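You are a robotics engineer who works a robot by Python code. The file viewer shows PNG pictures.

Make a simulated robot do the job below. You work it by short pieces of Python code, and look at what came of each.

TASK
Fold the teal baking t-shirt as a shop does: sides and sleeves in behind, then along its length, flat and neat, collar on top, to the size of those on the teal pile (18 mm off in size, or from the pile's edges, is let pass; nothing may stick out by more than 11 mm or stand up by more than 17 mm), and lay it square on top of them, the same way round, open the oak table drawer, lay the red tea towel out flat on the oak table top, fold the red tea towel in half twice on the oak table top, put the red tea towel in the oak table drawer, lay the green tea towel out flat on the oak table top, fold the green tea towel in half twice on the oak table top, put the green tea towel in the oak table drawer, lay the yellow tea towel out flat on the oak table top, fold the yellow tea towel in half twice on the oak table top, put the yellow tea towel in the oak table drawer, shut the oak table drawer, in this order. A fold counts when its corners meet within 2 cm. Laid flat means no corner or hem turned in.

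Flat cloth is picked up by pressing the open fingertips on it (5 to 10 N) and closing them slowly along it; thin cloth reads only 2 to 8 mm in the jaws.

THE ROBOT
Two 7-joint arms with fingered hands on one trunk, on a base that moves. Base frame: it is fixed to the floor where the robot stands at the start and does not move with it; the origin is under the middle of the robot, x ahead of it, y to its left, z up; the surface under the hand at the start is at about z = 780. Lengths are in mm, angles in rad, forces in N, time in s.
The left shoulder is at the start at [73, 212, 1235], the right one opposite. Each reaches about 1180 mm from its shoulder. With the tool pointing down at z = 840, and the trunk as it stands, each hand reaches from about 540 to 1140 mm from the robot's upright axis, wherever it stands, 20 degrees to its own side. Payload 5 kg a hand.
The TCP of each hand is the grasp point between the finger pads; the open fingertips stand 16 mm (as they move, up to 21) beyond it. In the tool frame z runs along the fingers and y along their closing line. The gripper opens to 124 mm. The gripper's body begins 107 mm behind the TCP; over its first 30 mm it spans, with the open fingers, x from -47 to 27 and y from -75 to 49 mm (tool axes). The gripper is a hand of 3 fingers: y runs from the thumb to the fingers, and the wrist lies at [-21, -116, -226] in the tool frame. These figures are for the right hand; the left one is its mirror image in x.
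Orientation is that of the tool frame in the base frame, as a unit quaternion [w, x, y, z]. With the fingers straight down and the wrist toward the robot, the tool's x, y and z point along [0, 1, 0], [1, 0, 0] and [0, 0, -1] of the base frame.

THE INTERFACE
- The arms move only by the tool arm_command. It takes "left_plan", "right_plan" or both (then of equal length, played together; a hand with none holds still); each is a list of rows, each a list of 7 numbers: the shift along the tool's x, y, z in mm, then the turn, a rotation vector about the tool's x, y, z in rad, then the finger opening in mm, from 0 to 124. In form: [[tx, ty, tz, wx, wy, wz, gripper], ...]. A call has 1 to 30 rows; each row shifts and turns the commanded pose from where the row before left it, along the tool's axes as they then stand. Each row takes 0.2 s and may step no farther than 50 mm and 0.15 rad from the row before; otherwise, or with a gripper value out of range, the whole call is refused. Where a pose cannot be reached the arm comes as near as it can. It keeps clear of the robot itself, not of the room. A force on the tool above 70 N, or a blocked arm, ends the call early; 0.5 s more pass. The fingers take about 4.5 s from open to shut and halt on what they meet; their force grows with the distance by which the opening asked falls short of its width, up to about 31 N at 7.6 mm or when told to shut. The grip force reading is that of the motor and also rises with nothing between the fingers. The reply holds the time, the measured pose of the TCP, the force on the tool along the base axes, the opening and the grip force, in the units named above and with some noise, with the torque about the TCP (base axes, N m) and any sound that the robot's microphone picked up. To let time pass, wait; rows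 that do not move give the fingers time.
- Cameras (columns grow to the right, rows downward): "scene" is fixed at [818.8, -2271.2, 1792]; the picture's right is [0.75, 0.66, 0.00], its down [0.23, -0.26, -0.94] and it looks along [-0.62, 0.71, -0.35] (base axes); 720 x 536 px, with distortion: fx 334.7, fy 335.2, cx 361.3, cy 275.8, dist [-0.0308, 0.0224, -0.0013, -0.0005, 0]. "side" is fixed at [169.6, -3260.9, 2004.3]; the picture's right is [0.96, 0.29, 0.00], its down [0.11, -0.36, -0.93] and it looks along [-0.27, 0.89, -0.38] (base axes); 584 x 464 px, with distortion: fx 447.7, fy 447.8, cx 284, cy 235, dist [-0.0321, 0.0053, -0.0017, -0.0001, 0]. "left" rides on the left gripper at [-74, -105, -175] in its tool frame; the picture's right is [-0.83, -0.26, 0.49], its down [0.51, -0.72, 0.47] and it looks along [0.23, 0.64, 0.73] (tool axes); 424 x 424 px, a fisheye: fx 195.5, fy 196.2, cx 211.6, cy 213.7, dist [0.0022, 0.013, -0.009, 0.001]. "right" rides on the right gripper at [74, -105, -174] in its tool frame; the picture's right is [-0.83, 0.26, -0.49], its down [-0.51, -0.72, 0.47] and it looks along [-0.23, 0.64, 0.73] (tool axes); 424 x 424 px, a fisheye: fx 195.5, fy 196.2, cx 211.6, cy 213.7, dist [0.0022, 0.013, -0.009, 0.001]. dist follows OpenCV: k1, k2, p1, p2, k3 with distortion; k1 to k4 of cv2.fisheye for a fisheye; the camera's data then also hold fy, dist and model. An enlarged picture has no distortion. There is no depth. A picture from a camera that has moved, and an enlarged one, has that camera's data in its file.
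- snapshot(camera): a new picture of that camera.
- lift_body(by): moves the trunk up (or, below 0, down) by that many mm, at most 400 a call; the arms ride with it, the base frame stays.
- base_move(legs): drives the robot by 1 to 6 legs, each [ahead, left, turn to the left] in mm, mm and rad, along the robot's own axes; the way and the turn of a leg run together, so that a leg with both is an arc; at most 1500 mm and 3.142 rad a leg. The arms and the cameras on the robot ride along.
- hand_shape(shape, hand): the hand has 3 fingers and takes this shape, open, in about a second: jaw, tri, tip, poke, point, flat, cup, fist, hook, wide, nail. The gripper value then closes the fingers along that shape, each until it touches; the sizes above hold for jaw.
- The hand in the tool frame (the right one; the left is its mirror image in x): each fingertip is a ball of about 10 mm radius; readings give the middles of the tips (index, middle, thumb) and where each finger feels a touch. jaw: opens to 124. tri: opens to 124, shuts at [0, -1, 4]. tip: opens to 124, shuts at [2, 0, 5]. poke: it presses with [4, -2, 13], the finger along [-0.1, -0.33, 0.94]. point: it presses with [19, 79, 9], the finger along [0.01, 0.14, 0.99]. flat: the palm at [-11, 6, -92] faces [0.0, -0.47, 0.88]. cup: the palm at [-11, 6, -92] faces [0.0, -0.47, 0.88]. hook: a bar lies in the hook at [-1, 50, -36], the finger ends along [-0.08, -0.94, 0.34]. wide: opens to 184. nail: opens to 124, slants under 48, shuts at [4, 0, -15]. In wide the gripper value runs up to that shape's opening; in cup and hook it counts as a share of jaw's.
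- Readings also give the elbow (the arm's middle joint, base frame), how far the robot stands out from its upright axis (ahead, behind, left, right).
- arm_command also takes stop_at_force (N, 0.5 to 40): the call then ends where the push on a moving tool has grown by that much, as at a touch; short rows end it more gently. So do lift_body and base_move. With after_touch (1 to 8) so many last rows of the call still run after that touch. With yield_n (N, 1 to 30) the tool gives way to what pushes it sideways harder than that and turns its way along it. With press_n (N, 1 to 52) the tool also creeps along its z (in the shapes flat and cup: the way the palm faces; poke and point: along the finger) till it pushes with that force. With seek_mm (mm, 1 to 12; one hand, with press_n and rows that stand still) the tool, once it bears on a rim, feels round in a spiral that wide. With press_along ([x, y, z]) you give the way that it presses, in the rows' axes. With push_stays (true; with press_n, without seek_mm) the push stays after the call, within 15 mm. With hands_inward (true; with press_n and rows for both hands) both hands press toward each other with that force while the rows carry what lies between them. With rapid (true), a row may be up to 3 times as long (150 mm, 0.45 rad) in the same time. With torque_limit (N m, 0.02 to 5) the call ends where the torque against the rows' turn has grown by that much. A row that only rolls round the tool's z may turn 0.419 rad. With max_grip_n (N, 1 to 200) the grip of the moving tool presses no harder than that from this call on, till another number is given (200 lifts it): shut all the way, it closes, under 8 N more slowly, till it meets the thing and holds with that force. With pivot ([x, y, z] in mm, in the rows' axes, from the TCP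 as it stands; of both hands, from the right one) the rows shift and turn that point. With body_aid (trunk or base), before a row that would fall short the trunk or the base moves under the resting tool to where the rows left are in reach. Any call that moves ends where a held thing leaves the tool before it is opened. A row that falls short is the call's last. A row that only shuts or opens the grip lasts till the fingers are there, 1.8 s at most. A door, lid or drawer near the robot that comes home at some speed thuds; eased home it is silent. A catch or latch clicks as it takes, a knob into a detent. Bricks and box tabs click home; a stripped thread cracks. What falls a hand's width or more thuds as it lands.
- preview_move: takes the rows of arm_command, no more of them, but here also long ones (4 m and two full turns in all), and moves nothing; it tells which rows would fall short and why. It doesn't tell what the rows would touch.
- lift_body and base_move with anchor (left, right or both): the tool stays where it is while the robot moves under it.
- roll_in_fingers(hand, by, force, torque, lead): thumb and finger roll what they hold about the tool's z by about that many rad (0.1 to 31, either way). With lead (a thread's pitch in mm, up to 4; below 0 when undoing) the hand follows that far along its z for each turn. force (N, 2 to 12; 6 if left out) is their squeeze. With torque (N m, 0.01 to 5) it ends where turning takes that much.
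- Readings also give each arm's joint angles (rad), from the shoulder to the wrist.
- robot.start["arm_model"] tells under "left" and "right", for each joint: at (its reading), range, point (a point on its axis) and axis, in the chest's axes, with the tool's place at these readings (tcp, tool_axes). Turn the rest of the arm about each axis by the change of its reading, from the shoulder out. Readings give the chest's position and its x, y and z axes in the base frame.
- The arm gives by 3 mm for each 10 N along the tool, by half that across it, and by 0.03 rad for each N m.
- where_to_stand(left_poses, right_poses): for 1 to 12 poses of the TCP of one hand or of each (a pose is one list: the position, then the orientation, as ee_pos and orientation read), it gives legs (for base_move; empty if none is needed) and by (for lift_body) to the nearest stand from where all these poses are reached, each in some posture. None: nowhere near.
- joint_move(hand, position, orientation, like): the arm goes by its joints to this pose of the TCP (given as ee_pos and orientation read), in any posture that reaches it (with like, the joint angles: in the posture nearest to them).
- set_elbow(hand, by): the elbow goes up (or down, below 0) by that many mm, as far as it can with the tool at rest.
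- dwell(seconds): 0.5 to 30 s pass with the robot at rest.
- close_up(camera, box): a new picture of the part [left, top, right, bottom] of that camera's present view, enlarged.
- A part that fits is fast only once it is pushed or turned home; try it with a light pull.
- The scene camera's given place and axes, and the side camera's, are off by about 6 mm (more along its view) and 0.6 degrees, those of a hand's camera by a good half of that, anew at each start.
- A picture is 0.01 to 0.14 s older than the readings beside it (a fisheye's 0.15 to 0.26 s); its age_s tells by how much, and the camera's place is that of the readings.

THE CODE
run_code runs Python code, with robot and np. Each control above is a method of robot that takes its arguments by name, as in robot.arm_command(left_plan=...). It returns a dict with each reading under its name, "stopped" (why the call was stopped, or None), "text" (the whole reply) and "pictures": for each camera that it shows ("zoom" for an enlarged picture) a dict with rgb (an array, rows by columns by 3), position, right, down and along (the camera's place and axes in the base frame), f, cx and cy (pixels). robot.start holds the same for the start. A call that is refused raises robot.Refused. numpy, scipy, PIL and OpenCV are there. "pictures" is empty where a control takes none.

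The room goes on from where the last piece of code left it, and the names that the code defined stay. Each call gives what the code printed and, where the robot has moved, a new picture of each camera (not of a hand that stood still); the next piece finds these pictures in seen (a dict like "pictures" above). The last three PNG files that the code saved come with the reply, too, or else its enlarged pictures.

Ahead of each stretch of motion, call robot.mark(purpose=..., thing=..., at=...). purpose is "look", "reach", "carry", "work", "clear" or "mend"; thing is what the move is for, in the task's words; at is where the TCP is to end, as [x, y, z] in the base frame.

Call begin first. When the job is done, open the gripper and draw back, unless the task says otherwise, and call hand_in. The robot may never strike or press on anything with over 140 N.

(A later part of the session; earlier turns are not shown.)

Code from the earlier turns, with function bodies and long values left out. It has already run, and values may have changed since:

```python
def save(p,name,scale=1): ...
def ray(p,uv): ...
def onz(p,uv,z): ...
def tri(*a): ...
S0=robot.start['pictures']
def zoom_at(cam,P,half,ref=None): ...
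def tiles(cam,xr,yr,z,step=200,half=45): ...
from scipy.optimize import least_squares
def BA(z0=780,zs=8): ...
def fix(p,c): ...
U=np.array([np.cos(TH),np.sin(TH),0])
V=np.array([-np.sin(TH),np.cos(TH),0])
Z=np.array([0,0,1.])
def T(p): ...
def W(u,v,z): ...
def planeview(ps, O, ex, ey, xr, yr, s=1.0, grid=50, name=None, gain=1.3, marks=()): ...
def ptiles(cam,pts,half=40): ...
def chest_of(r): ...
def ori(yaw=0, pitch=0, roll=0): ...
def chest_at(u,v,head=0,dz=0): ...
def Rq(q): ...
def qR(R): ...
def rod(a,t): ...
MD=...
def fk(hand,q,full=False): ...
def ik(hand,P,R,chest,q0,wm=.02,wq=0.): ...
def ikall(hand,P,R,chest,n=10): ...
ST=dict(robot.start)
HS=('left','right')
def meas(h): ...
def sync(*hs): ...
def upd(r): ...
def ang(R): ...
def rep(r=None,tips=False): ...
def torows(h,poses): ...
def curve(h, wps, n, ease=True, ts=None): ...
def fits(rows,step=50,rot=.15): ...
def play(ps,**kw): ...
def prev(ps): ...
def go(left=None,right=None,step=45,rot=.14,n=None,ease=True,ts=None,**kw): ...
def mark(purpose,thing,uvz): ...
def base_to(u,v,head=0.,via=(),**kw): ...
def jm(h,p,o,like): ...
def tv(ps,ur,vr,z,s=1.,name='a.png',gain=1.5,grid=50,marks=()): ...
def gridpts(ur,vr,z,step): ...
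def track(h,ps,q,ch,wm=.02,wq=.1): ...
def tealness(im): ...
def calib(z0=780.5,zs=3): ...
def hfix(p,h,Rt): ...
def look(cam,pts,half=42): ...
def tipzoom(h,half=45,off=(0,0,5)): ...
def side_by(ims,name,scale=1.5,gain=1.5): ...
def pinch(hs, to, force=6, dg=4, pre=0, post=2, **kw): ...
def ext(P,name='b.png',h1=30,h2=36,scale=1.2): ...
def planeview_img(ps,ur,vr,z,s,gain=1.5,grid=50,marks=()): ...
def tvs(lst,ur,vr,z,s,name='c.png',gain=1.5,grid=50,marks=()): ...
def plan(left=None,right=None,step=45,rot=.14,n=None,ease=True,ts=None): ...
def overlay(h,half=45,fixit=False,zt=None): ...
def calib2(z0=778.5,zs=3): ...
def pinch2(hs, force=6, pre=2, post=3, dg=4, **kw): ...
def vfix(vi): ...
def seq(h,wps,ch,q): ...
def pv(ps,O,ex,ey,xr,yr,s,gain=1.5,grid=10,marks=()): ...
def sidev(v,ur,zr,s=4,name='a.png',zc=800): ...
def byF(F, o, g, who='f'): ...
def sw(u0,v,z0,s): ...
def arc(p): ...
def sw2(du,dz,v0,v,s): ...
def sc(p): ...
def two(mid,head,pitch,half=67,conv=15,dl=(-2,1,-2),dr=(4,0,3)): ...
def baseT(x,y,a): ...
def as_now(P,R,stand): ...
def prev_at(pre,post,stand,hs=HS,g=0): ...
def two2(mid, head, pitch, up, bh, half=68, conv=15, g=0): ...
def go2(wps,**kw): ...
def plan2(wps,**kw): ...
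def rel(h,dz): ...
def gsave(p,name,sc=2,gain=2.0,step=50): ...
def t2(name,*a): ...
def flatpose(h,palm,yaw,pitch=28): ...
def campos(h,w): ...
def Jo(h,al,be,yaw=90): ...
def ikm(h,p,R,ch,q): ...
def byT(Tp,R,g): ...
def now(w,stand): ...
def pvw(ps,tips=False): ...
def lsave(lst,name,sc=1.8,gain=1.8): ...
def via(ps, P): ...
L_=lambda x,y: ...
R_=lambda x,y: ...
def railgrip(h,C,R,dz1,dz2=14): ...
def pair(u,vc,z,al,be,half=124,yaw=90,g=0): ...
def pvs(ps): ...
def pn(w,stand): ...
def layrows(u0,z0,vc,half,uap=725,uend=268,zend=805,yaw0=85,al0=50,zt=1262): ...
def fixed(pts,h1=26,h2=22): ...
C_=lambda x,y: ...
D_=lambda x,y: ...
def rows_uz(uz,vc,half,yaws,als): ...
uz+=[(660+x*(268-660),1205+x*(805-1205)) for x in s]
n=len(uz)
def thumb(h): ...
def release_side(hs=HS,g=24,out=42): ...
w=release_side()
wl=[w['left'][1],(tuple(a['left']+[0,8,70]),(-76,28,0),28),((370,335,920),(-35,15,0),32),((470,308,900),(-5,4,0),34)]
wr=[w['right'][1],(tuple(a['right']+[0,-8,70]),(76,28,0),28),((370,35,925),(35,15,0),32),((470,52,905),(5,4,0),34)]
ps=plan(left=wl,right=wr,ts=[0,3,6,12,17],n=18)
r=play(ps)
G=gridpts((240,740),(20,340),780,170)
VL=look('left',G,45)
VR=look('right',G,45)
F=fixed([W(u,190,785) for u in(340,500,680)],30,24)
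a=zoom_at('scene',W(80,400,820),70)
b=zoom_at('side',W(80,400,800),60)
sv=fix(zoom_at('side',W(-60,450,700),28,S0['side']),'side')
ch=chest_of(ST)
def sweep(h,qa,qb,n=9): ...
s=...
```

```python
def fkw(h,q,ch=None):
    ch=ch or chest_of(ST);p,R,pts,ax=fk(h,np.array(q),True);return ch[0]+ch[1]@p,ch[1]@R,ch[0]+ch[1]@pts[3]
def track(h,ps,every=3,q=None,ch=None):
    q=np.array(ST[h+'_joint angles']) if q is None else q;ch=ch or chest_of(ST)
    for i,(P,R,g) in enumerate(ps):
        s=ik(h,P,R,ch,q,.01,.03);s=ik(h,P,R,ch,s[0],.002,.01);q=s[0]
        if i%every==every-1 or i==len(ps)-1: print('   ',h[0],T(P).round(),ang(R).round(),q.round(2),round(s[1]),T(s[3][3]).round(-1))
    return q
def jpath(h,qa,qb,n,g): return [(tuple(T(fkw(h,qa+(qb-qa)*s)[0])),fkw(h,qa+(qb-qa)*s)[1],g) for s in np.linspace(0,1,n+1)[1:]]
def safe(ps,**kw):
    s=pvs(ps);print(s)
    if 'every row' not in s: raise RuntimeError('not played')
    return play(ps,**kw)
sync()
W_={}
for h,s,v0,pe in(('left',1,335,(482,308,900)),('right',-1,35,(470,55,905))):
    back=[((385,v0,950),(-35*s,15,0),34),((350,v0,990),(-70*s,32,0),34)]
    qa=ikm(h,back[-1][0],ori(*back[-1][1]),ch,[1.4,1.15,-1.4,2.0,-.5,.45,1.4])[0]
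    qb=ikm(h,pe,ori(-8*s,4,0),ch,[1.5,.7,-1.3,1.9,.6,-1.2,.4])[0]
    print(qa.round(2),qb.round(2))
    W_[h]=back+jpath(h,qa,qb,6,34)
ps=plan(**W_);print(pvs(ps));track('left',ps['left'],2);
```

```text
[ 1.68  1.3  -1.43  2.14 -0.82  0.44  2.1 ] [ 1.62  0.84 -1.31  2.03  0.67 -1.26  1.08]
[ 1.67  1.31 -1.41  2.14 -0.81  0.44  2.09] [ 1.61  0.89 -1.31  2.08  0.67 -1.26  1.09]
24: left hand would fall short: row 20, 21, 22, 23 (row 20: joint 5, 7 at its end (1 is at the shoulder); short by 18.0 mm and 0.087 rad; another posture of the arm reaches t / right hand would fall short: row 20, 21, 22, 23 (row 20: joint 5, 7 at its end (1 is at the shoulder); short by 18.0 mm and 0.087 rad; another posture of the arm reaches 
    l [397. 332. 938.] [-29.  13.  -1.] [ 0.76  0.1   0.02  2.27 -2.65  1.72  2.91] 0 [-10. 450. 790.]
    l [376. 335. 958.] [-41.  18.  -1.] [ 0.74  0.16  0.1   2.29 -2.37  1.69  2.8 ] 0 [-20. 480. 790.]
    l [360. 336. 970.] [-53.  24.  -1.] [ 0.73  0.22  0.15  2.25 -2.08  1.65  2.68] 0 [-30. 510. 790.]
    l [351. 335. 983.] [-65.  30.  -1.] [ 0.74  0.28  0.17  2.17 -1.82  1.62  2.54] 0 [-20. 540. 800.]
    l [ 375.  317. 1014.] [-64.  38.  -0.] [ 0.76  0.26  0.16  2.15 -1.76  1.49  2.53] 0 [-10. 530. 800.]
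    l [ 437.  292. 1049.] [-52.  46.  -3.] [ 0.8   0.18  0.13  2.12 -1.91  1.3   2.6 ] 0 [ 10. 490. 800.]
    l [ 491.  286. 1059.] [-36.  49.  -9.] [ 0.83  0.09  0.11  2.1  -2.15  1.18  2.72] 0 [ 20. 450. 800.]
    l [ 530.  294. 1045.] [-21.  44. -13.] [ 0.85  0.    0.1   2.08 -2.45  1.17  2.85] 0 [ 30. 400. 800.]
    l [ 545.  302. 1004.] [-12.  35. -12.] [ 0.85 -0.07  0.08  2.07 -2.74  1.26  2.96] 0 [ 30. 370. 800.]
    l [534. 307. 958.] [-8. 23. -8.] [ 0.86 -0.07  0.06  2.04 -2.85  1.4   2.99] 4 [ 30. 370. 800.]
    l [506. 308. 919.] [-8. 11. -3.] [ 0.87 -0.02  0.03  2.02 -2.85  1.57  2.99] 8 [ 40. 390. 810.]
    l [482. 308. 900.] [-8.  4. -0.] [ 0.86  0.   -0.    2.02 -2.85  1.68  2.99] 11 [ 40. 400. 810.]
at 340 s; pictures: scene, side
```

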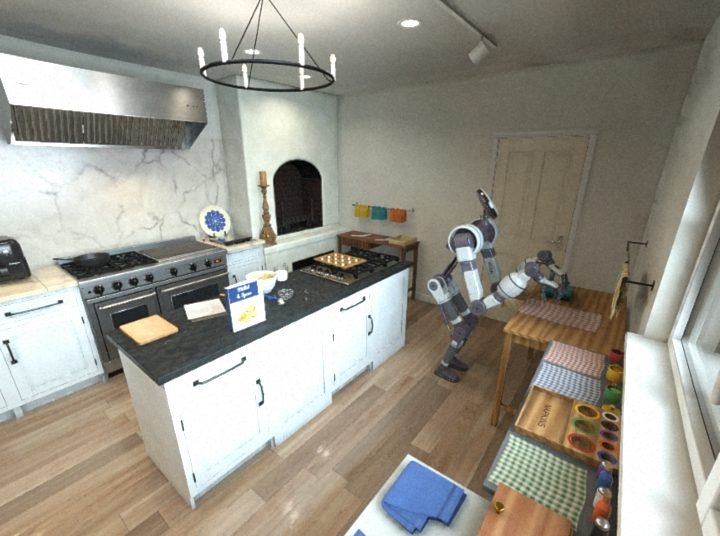

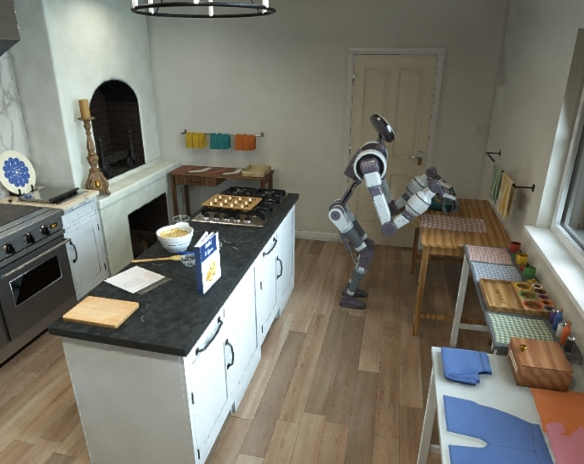

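```python
W_={h:[((385,v0,965),(-35*s,15,0),34),((370,v0,1030),(-68*s,34,0),34)] for h,s,v0 in(('left',1,335),('right',-1,35))}
ps=plan(**W_);track('left',ps['left'],2)
mark('mend','red tea towel',(370,335,1030))
r=safe(ps);rep(r)
for h in HS:
    r=upd(robot.set_elbow(hand=h,by=300));print(T(ST[h+'_elbow']).round(0))
rep(r)
```

```text
l [394. 333. 950.] [-29.  13.  -1.] [ 0.77  0.1   0.03  2.28 -2.63  1.74  2.92] 0 [ -0. 450. 790.]
    l [379. 335. 984.] [-42.  19.  -1.] [ 0.79  0.16  0.11  2.28 -2.33  1.72  2.82] 0 [  0. 480. 800.]
    l [ 373.  336. 1011.] [-54.  26.  -1.] [ 0.81  0.22  0.17  2.23 -2.03  1.68  2.71] 0 [ 10. 510. 810.]
    l [ 370.  335. 1028.] [-66.  33.  -0.] [ 0.83  0.27  0.18  2.14 -1.78  1.63  2.58] 0 [ 20. 530. 820.]
    l [ 370.  335. 1030.] [-68.  34.   0.] [ 0.83  0.3   0.17  2.13 -1.73  1.6   2.56] 0 [ 10. 540. 820.]
9: every row is in reach
left [ 370.8  334.9 1029.9] [-68.   33.8   0.4] open 35.5 gf 0.1 F [ 0.4 -0.1 -0.2] q [ 0.85  0.23  0.2   2.13 -1.77  1.68  2.54] dcmd [ 0.8 -0.1 -0.1]
right [ 370.4   37.6 1030.3] [67.9 33.6 -0.7] open 33.4 gf 0.1 F [ 0.5 -0.6 -0.1] q [ 0.84  0.23  0.22  2.14 -1.78  1.68  2.55] dcmd [0.4 2.6 0.3]
t: 342.3 | left joints allow a turn about the tool's z of: [5.76, -1.047] | right joints allow a turn about the tool's z of: [1.047, -5.76] | the left forearm leant on something, up to 7 N | trunk travel left (down, up): [-429.0, 134.0] | robot x, y, heading: [-258.1, 172.5, 0.065] | stands out: [660.0, 260.0, 450.0, 460.0] | chest position: [-202.0, 175.1, 1243.8] | stops so far: 1
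[ -27.  837. 1110.]
[ -27. -465. 1111.]
left [ 370.2  334.6 1029. ] [-67.9  33.8   0.1] open 35.7 gf 0.1 F [-0.  -0.4 -0.1] q [ 1.23  1.21 -0.81  2.13 -1.11  0.59  2.4 ] dcmd [ 0.2 -0.4 -1. ]
right [ 370.3   37.6 1030.2] [67.7 33.7 -0.5] open 33.6 gf 0.0 F [ 0.3 -0.4  0.1] q [ 1.2   1.22 -0.78  2.14 -1.13  0.58  2.42] dcmd [0.3 2.6 0.2]
t: 348.7 | trunk travel left (down, up): [-429.0, 134.0] | robot x, y, heading: [-258.1, 172.5, 0.065] | stands out: [660.0, 260.0, 740.0, 740.0] | chest position: [-201.9, 175.2, 1244.2] | stops so far: 1
at 349 s; pictures: scene, right, left, side
```

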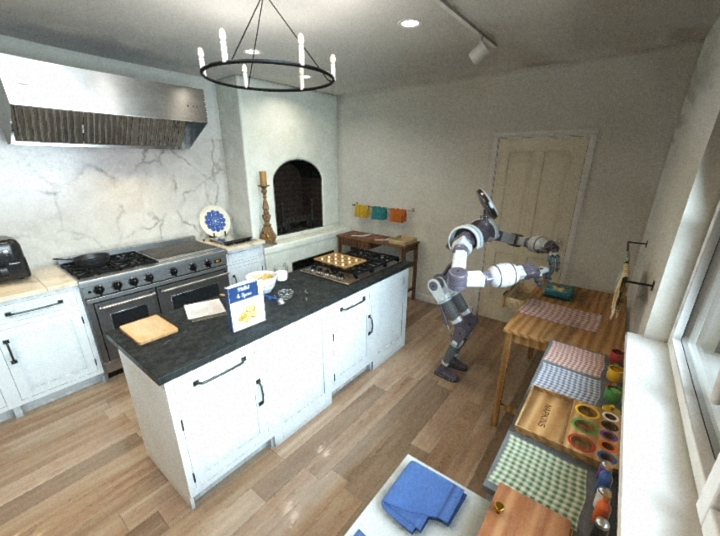

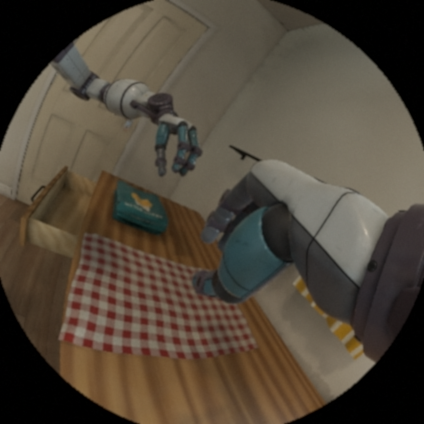

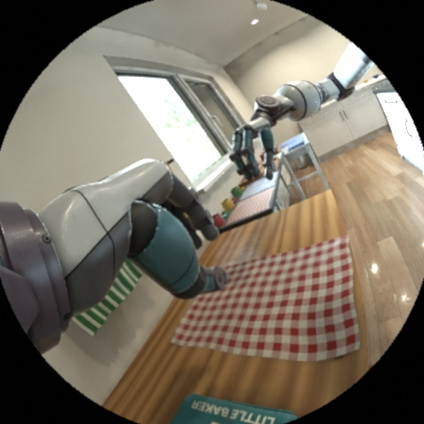

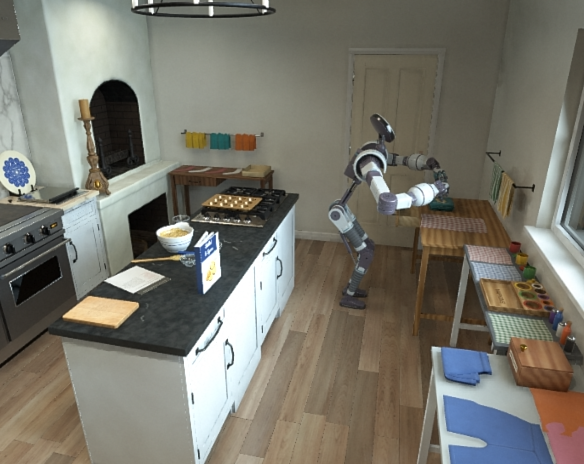

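```python
def flip(h,qa,qb,Ps,g,ch=None,pw=1.):
    # rows that follow the joints' straight line for the wrist, while the TCP goes along Ps
    ch=ch or chest_of(ST);out=[];n=len(Ps)
    for i,P in enumerate(Ps):
        s=(i+1)/n;ql=qa+(qb-qa)*s
        f=lambda x:np.r_[(fkw(h,np.r_[x,ql[4:]],ch)[0]-W(*P))/30*pw,x-ql[:4]]
        x=least_squares(f,ql[:4],bounds=(MD[h]['rg'][:4,0]+.03,MD[h]['rg'][:4,1]-.08)).x;p,R,e=fkw(h,np.r_[x,ql[4:]],ch);out.append((tuple(T(p)),R,g))
    return out
sync();ch=chest_of(ST);W_={};PP={}
for h,s,pe in(('left',1,(482,308,880)),('right',-1,(470,55,885))):
    qa=np.array(ST[h+'_joint angles']);qb=ikm(h,pe,ori(-8*s,2,0),ch,[1.5,.7,-1.3,1.9,.6,-1.2,.4])[0]
    p0=T(meas(h)[0]);ss=np.linspace(0,1,9)[1:]
    Ps=[p0+(np.array(pe)-p0)*np.array([min(1,x*1.8),x,x*x]) for x in ss]
    w=flip(h,qa,qb,Ps,34);w[-1]=(pe,(-8*s,2,0),34);W_[h]=w
ps=plan(**W_);print(pvs(ps));track('left',ps['left'],1);
```

```text
14: every row is in reach
    l [ 378.  334. 1029.] [-65.  37.  -1.] [ 1.2   1.21 -0.8   2.12 -1.08  0.53  2.38] 0 [ -30.  840. 1110.]
    l [ 395.  331. 1027.] [-58.  42.  -5.] [ 1.12  1.19 -0.76  2.11 -1.01  0.41  2.33] 0 [ -40.  830. 1090.]
    l [ 411.  329. 1023.] [-48.  46. -10.] [ 1.1   1.19 -0.79  2.11 -1.    0.27  2.36] 0 [ -40.  830. 1080.]
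    l [ 429.  327. 1017.] [-38.  48. -16.] [ 1.19  1.2  -0.96  2.12 -1.01  0.08  2.42] 0 [ -30.  840. 1100.]
    l [ 447.  324. 1008.] [-28.  48. -20.] [ 1.41  1.22 -1.24  2.13 -0.79 -0.14  2.28] 0 [ -10.  840. 1130.]
    l [467. 322. 996.] [-19.  45. -23.] [ 1.56  1.19 -1.43  2.14 -0.52 -0.32  2.09] 0 [  10.  830. 1140.]
    l [479. 319. 982.] [-13.  41. -23.] [ 1.66  1.15 -1.54  2.15 -0.3  -0.47  1.94] 0 [  30.  820. 1150.]
    l [482. 317. 965.] [ -9.  35. -20.] [ 1.73  1.11 -1.61  2.17 -0.1  -0.61  1.81] 0 [  50.  810. 1160.]
    l [482. 315. 948.] [ -8.  29. -17.] [ 1.8   1.07 -1.66  2.17  0.1  -0.74  1.69] 0 [  80.  800. 1170.]
    l [482. 313. 931.] [ -8.  23. -12.] [ 1.86  1.02 -1.7   2.15  0.27 -0.84  1.57] 0 [ 100.  790. 1180.]
    l [482. 311. 914.] [-8. 16. -8.] [ 1.9   0.96 -1.72  2.12  0.43 -0.93  1.48] 0 [ 120.  770. 1180.]
    l [482. 310. 897.] [-8.  9. -4.] [ 1.93  0.91 -1.74  2.07  0.59 -1.    1.38] 0 [ 140.  760. 1190.]
    l [482. 308. 885.] [-8.  4. -1.] [ 1.94  0.86 -1.74  2.03  0.69 -1.06  1.3 ] 0 [ 160.  740. 1190.]
    l [482. 308. 880.] [-8.  2.  0.] [ 1.94  0.84 -1.74  2.01  0.74 -1.09  1.27] 0 [ 170.  730. 1190.]
at 349 s; pictures: scene, side
```

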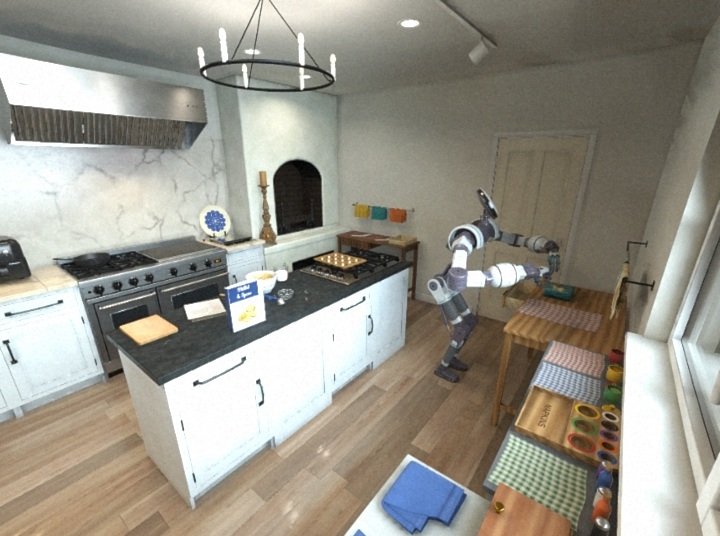

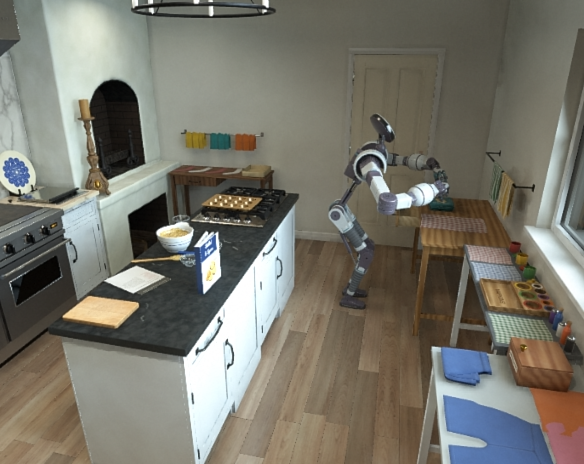

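```python
mark('reach','red tea towel',(470,55,885))
r=play({h:ps[h][:8] for h in HS})
print([ST[h+'_joint angles'] for h in HS])
if all(ST[h+'_joint angles'][5]<0 for h in HS): r=play({h:ps[h][8:] for h in HS})
rep(r,True)
def mid_views(pts,half=50): return {h:look(h,pts[h],half) for h in HS}
VV=mid_views({'left':[W(485,300,780),W(380,300,780),W(620,300,780),W(485,200,780)],'right':[W(472,60,780),W(370,60,780),W(600,60,780),W(480,150,780)]})
side_by([planeview_img(VV['left'],(230,740),(200,370),775,1.9,1.5,10),planeview_img(VV['right'],(230,740),(0,170),783,1.9,1.5,10)],'a.png',1,1)
side_by([planeview_img(VV['left'],(430,540),(230,370),775,5,1.5,10),planeview_img(VV['right'],(420,530),(0,140),783,5,1.5,10)],'b.png',1,1)
```

```text
[[1.916, 1.103, -1.824, 2.162, -0.18, -0.618, 1.962], [1.916, 1.14, -1.826, 2.199, -0.178, -0.63, 1.96]]
left [482.6 308.3 880.6] [-8.1  2.   0. ] open 35.7 gf 0.1 F [-0.1 -0.4  0.2] q [ 2.24  0.77 -2.1   2.01  0.77 -0.93  1.46] dcmd [0.6 0.3 0.6]
    tips [[-8.8, 25.8, 4.8], [15.7, 27.3, 5.4], [-0.1, -27.9, 3.9]] [[507.0, 295.9, 876.7], [512.0, 320.0, 876.2], [455.1, 312.1, 875.7]]
right [469.9  55.6 884.5] [8.3 1.8 0.1] open 33.6 gf 0.0 F [ 0.3 -0.7  0.4] q [ 2.22  0.82 -2.07  2.05  0.76 -0.96  1.44] dcmd [-0.1  0.6 -0.5]
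    tips [[8.5, 26.3, 4.6], [-15.9, 27.1, 5.9], [-0.9, -28.4, 4.7]] [[494.8, 67.8, 880.8], [499.1, 43.8, 879.4], [442.0, 50.7, 878.9]]
t: 353.1 | left joints allow a turn about the tool's z of: [0.698, -1.92] | right joints allow a turn about the tool's z of: [1.92, -0.698] | trunk travel left (down, up): [-429.0, 134.0] | robot x, y, heading: [-258.1, 172.5, 0.065] | stands out: [810.0, 260.0, 610.0, 630.0] | chest position: [-201.6, 175.3, 1243.7] | stops so far: 1
at 353 s; pictures: scene, right, left, side, a.png, b.png
```

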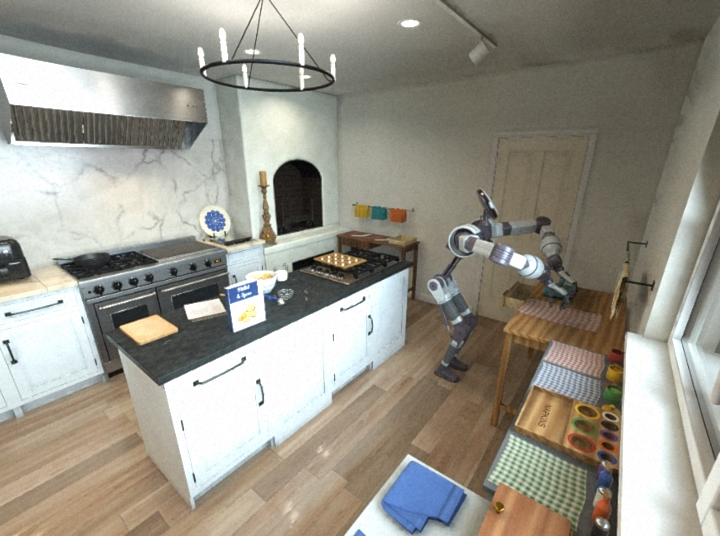

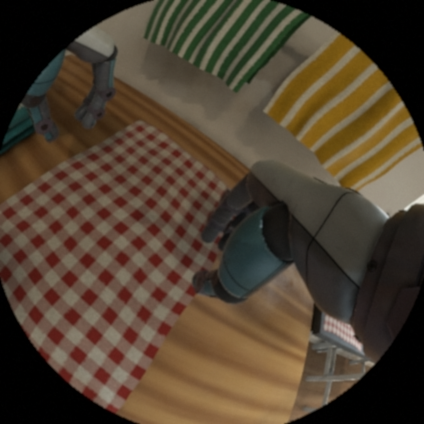

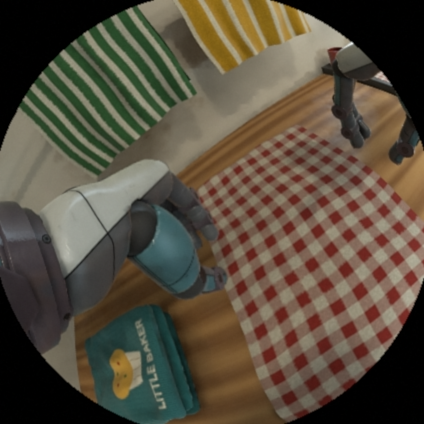

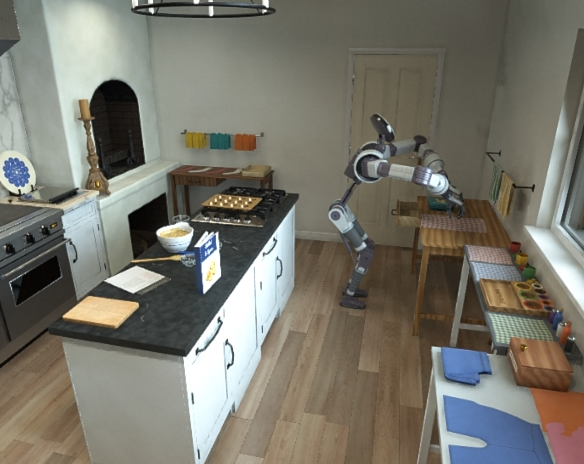

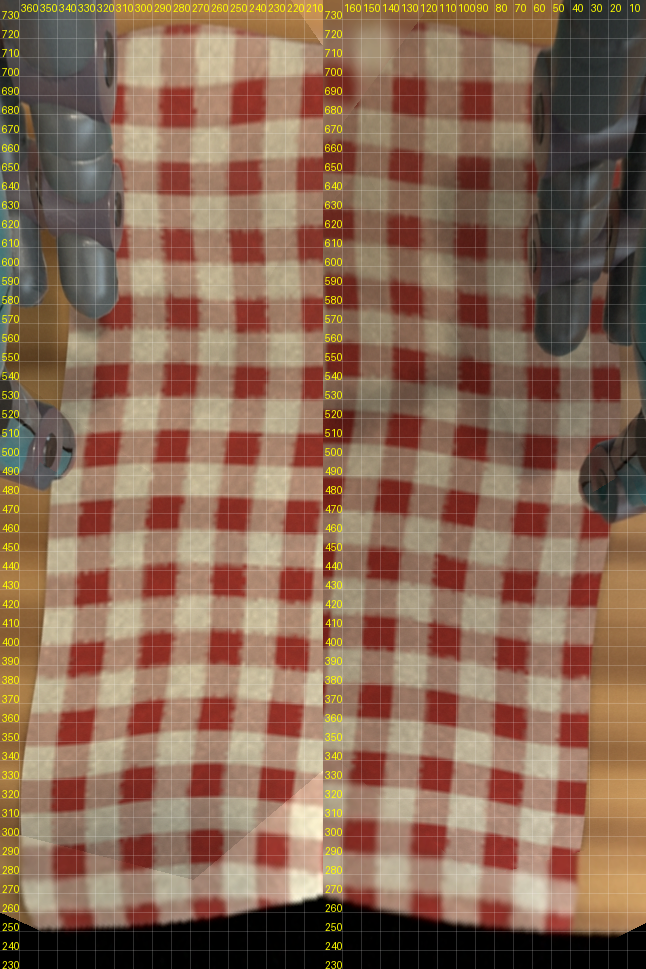

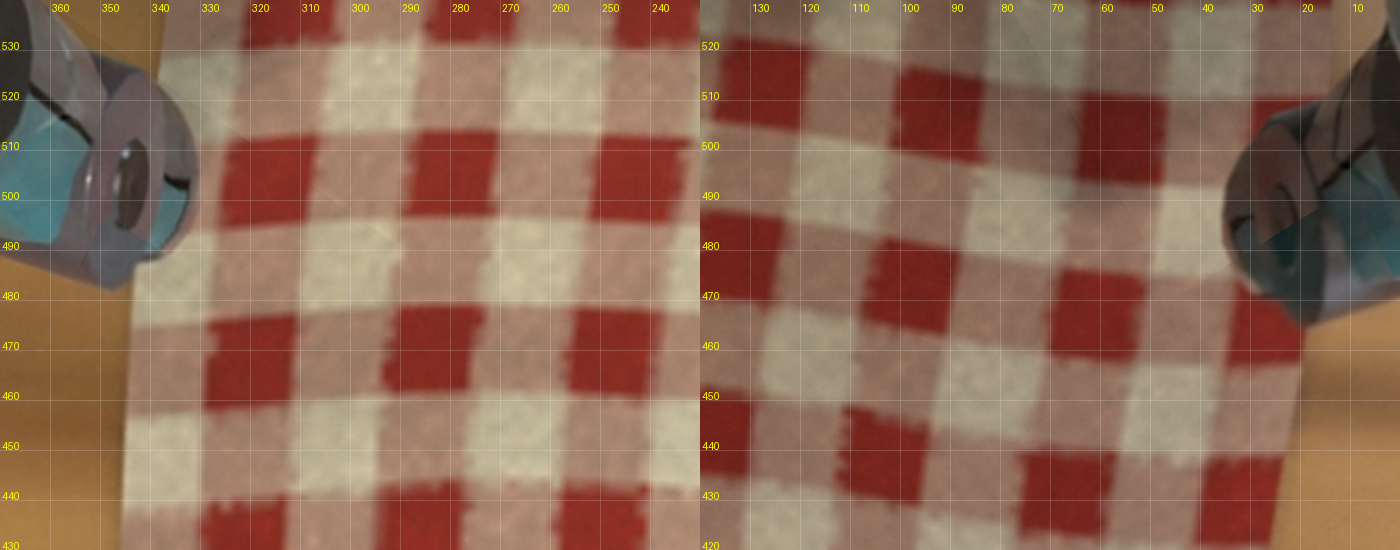

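```python
mark('reach','red tea towel',(478,52,798))
r=safe(plan(left=[((479.5,312,794),(0,1.2,0),42)],right=[((478,52,802),(0,1.2,0),42)],n=6));rep(r,True)
VV=mid_views({'left':[W(480,305,780)],'right':[W(478,60,780)]},55)
def tipmarks(h): 
    p,R=meas(h);return [T(p+R@np.array(t))[:2] for t in ST[h+'_fingertips']]
side_by([planeview_img(VV['left'],(420,540),(230,370),775,5,1.5,10,tipmarks('left')),planeview_img(VV['right'],(420,540),(0,140),783,5,1.5,10,tipmarks('right'))],'b.png',1,1)
F=fixed([W(480,190,800)],24,20)
save(np.vstack([np.hstack([pv(F[i],V*v,Z,-U,(765,830),(-550,-410),5,1.4,10) for v in(310,52)]) for i in(0,1)]),'a.png')
```

```text
6: every row is in reach
left [480.4 311.6 794. ] [-0.1  1.4 -0.1] open 42.9 gf 0.2 F [-0.1 -0.2 -0.2] q [ 2.08  0.72 -2.1   1.94  0.62 -1.    1.66] dcmd [ 0.9 -0.4  0. ]
    tips [[-9.0, 30.5, 5.1], [16.0, 30.4, 5.7], [-0.1, -32.2, 3.1]] [[511.0, 302.6, 789.7], [511.0, 327.6, 789.0], [448.3, 311.6, 790.1]]
right [477.8  52.3 801.1] [-0.1  1.   0.1] open 40.6 gf 0.1 F [ 0.2 -0.4  0.2] q [ 2.07  0.76 -2.08  1.96  0.63 -1.01  1.62] dcmd [-0.2  0.3 -0.9]
    tips [[8.6, 30.4, 4.7], [-16.2, 29.9, 4.5], [0.6, -32.0, 3.8]] [[508.3, 60.8, 796.9], [507.7, 36.0, 797.1], [445.8, 52.9, 796.8]]
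t: 354.8 | left joints allow a turn about the tool's z of: [0.873, -1.92] | right joints allow a turn about the tool's z of: [1.92, -0.873] | trunk travel left (down, up): [-429.0, 134.0] | robot x, y, heading: [-258.1, 172.5, 0.065] | stands out: [810.0, 260.0, 590.0, 610.0] | chest position: [-202.3, 174.9, 1244.6] | stops so far: 1
at 355 s; pictures: scene, right, left, side, b.png, a.png
```

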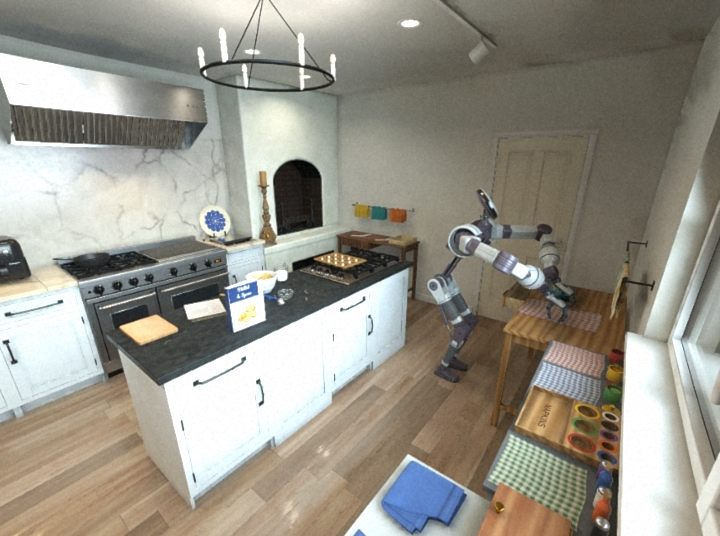

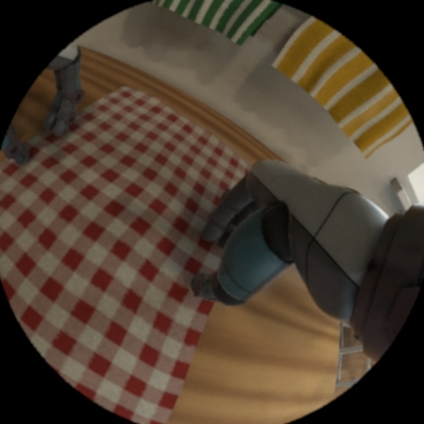

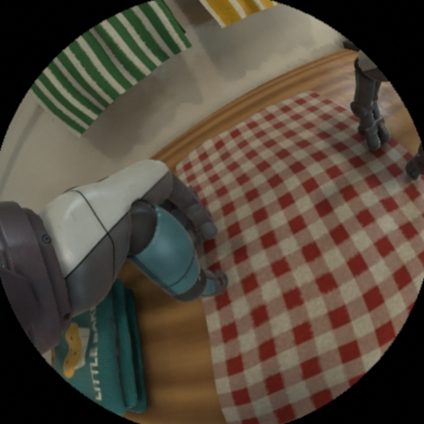

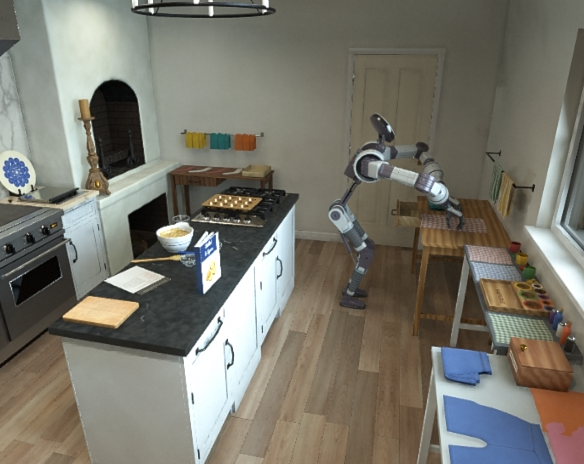

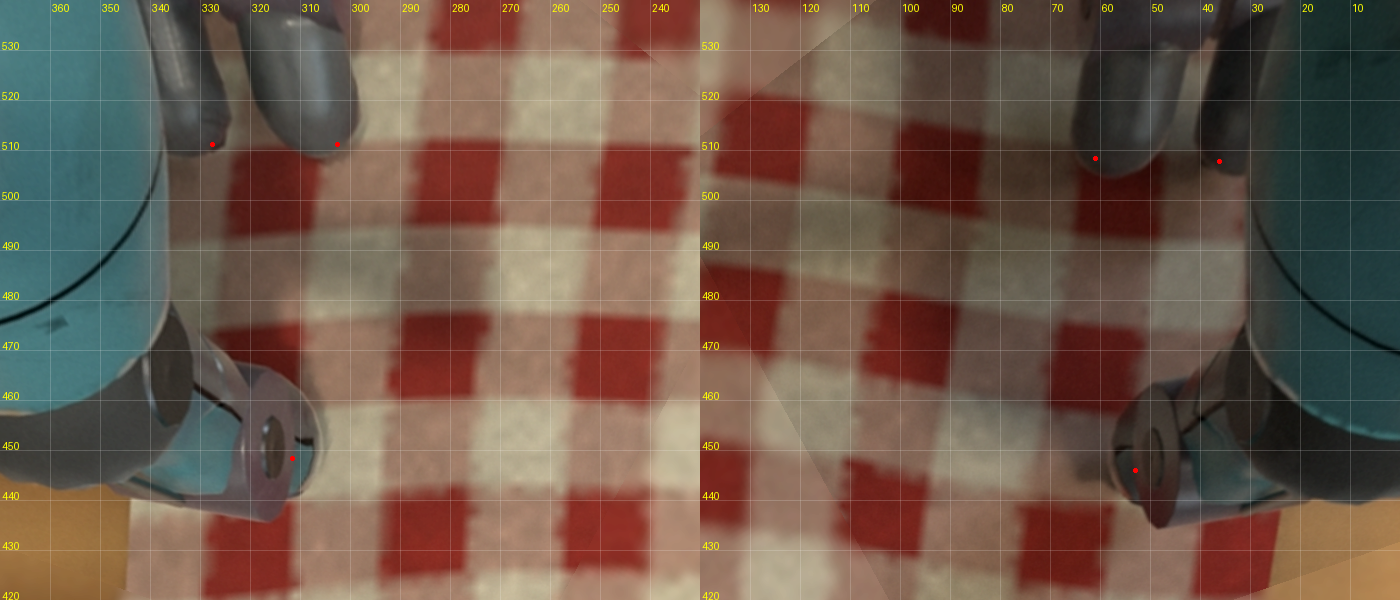

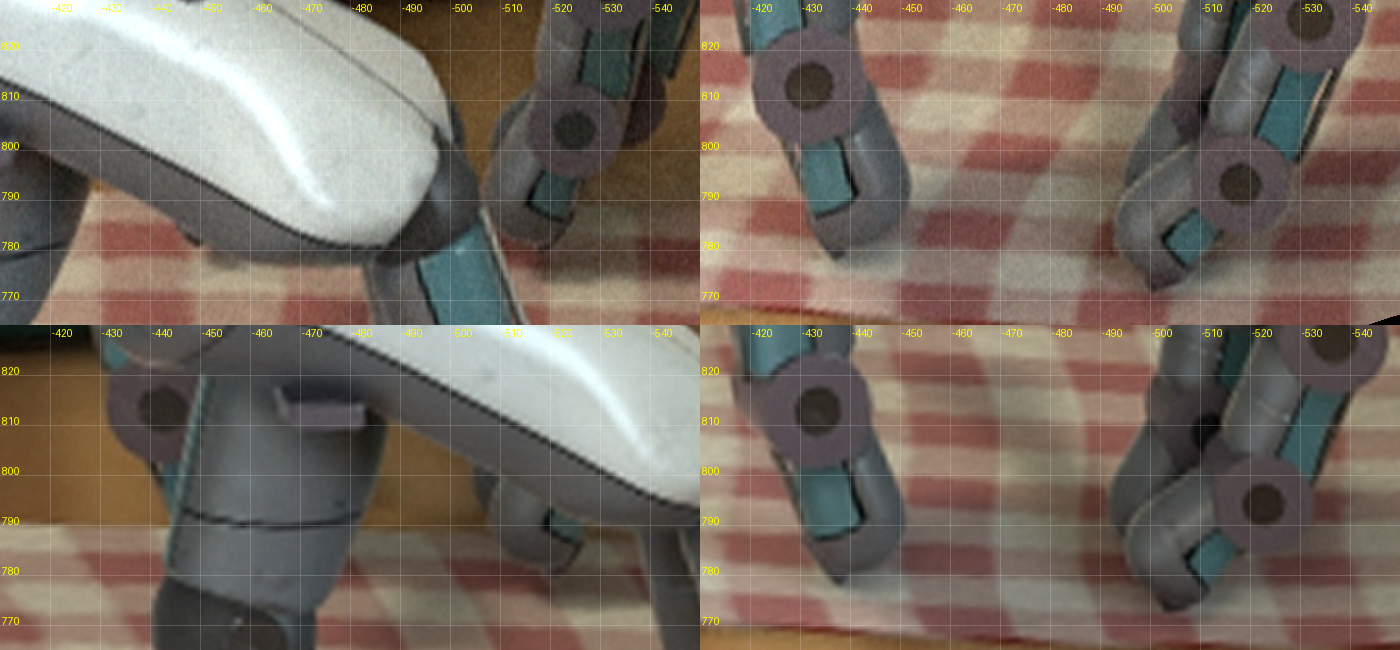

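```python
mark('work','red tea towel',(478,52,830))
r=pinch2({'left':-.03,'right':0},force=7,pre=3,post=3,dg=4.5,max_grip_n=16);rep(r,True)
pl,pr=T(meas('left')[0]),T(meas('right')[0])
r=go(left=[((478,pl[1],pl[2]+45),(0,1.2,0),0)],right=[((478,pr[1],pr[2]+45),(0,1.2,0),0)],n=5);rep(r)
side_by([tipzoom('left',50,(0,0,10)),tipzoom('right',50,(0,0,10))],'b.png',1.5,1.7)
F=fixed([W(480,150,810)],36,30);side_by([F[0][0],F[1][0]],'a.png',1.3,1.3)
```

```text
left [478.8 311.6 787.3] [-0.3  1.5 -0.2] open 6.6 gf 15.8 F [-0.9 -1.   8. ] q [ 2.06  0.72 -2.09  1.93  0.6  -1.    1.66] dcmd [0. 0. 0.]
    tips [[-9.0, 9.2, 3.0], [16.0, 8.9, 2.2], [0.3, -3.8, 0.3]] [[488.1, 302.6, 784.6], [487.9, 327.6, 785.3], [475.0, 312.0, 786.9]]
right [477.9  53.3 798.6] [ 0.1  1.3 -0. ] open 9.4 gf 16.0 F [ 1.1 -0.2  7.4] q [ 2.06  0.76 -2.07  1.95  0.62 -1.02  1.62] dcmd [0. 0. 0.]
    tips [[8.8, 13.0, 3.0], [-16.0, 10.7, 3.6], [1.1, -8.3, 0.5]] [[491.0, 62.2, 795.9], [488.7, 37.4, 795.3], [469.6, 54.4, 797.9]]
t: 360.5 | left_mean force: [-1.19, -1.59, 6.34] | right_mean force: [0.36, -0.14, 7.4] | right_touch: [-, -, [4.9, -12.6, 14.4]] | left joints allow a turn about the tool's z of: [0.873, -1.92] | right joints allow a turn about the tool's z of: [1.92, -0.873] | trunk travel left (down, up): [-429.0, 134.0] | robot x, y, heading: [-258.1, 172.5, 0.065] | stands out: [790.0, 260.0, 590.0, 610.0] | chest position: [-203.6, 175.1, 1244.8] | stops so far: 1
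STOPPED stopped in row 4 (left hand): the held thing left the tool; the commanded pose is now the measured one
left [478.4 312.2 816.6] [0.4 1.1 0.3] open 0.0 gf 0.0 F [-0.3 -0.5 -0.5] q [ 2.11  0.73 -2.08  1.96  0.66 -1.03  1.63] dcmd [0. 0. 0.]
right [477.7  52.8 828.1] [-0.   1.   0.1] open 8.3 gf 15.7 F [ 0.3 -0.6 -0.1] q [ 2.11  0.77 -2.06  1.98  0.68 -1.03  1.59] dcmd [0. 0. 0.]
t: 361.7 | left joints allow a turn about the tool's z of: [0.873, -1.92] | right joints allow a turn about the tool's z of: [1.92, -0.873] | trunk travel left (down, up): [-430.0, 134.0] | robot x, y, heading: [-258.1, 172.5, 0.065] | stands out: [790.0, 260.0, 600.0, 610.0] | chest position: [-202.1, 175.0, 1244.5] | stops so far: 1 | stopped in row 4 (left hand): the held thing left the tool; the commanded pose is now the measured one
at 362 s; pictures: scene, right, left, side, b.png, a.png
```

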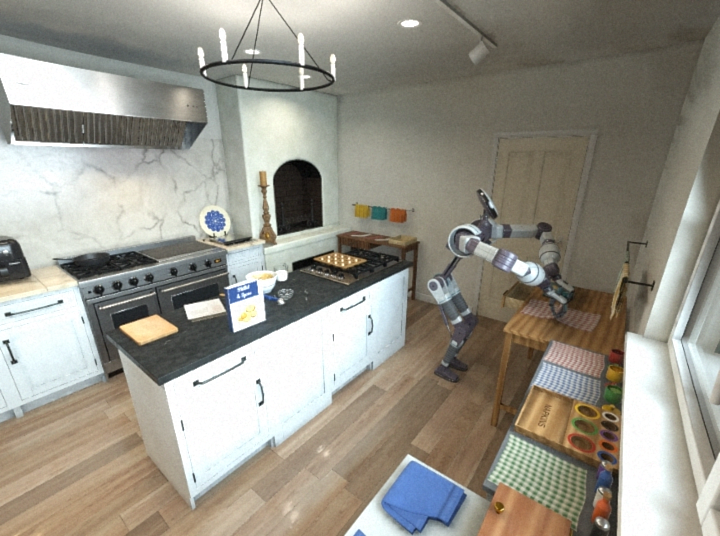

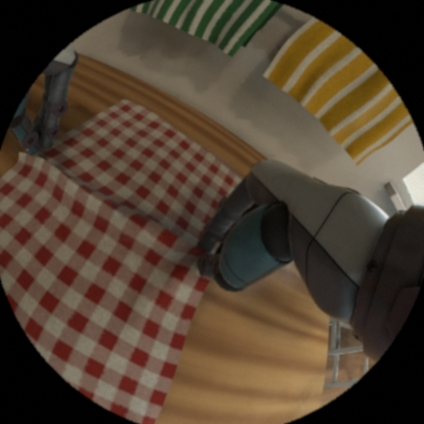

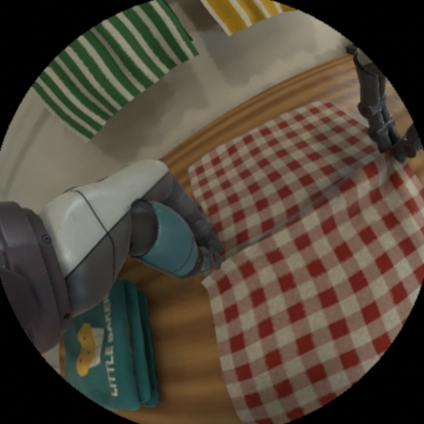

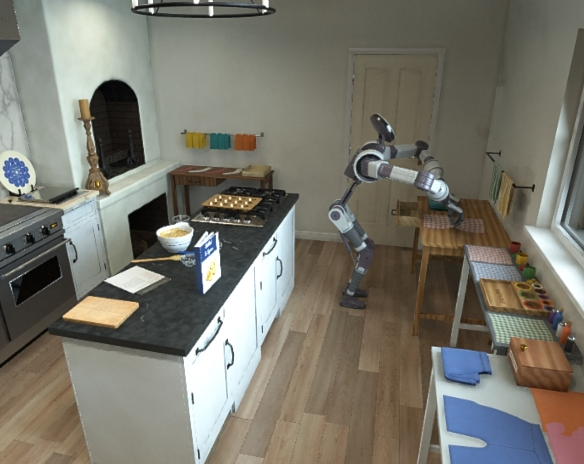

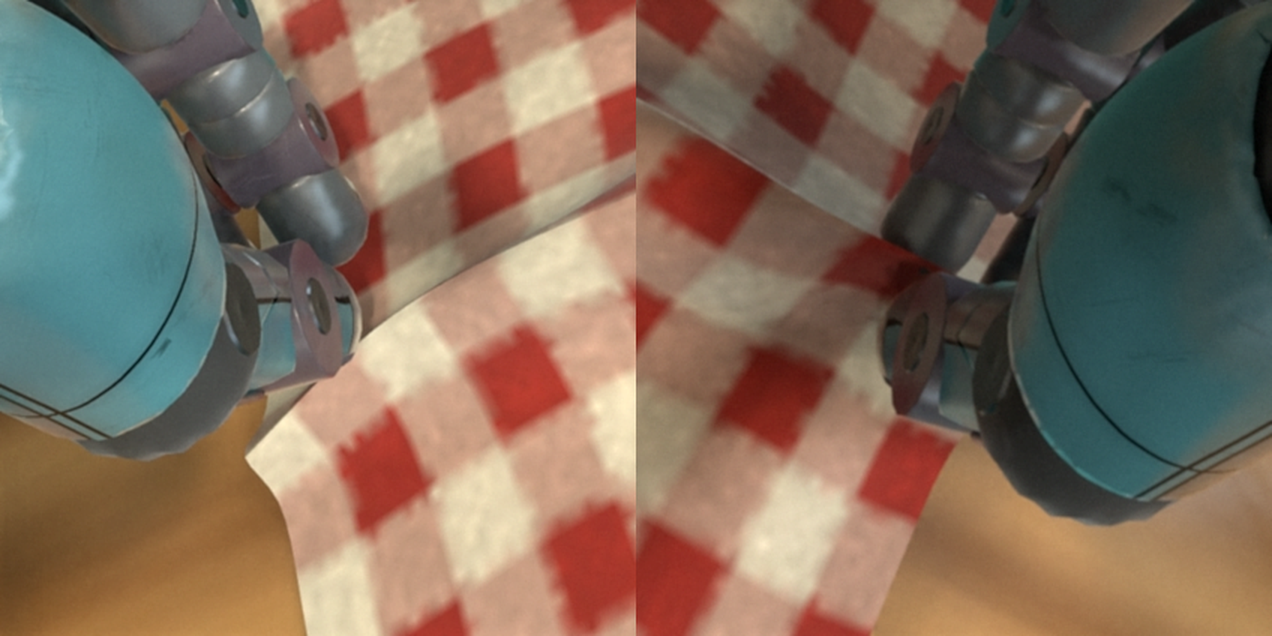

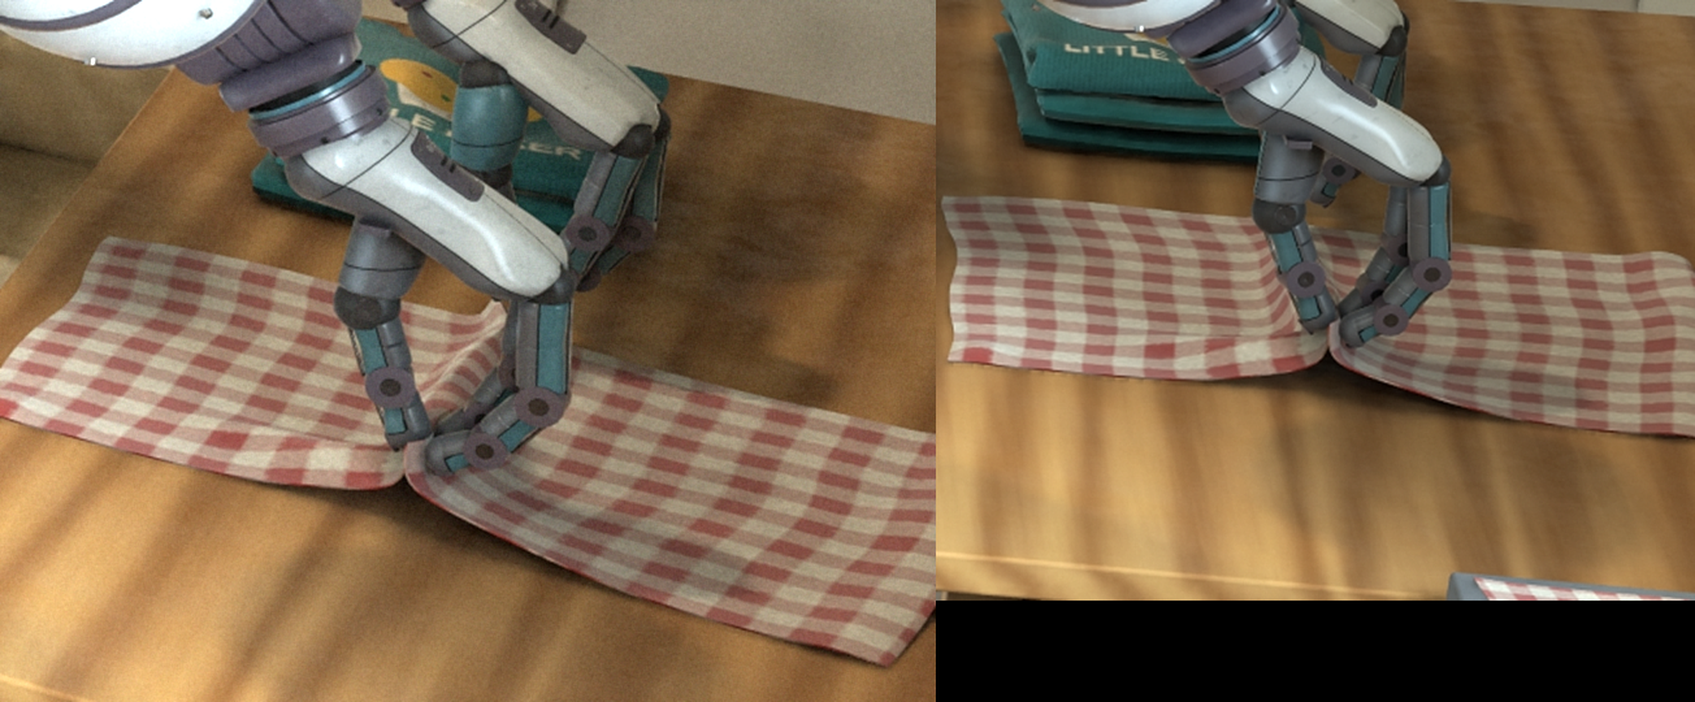

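```python
VV=mid_views({'left':[W(470,290,785),W(380,300,780),W(580,280,780)],'right':[W(470,80,790),W(370,70,780),W(600,90,780),W(480,300,790)]},55)
side_by([planeview_img(VV['left'],(330,620),(210,370),775,3.2,1.5,10),planeview_img(VV['right'],(330,620),(0,160),783,3.2,1.5,10)],'b.png',1,1)
a=zoom_at('right',W(475,320,795),26);b=zoom_at('left',W(475,60,810),26)
side_by([a,b],'a.png',1.6,1.8)
```

```text
at 366 s; pictures: b.png, a.png
```

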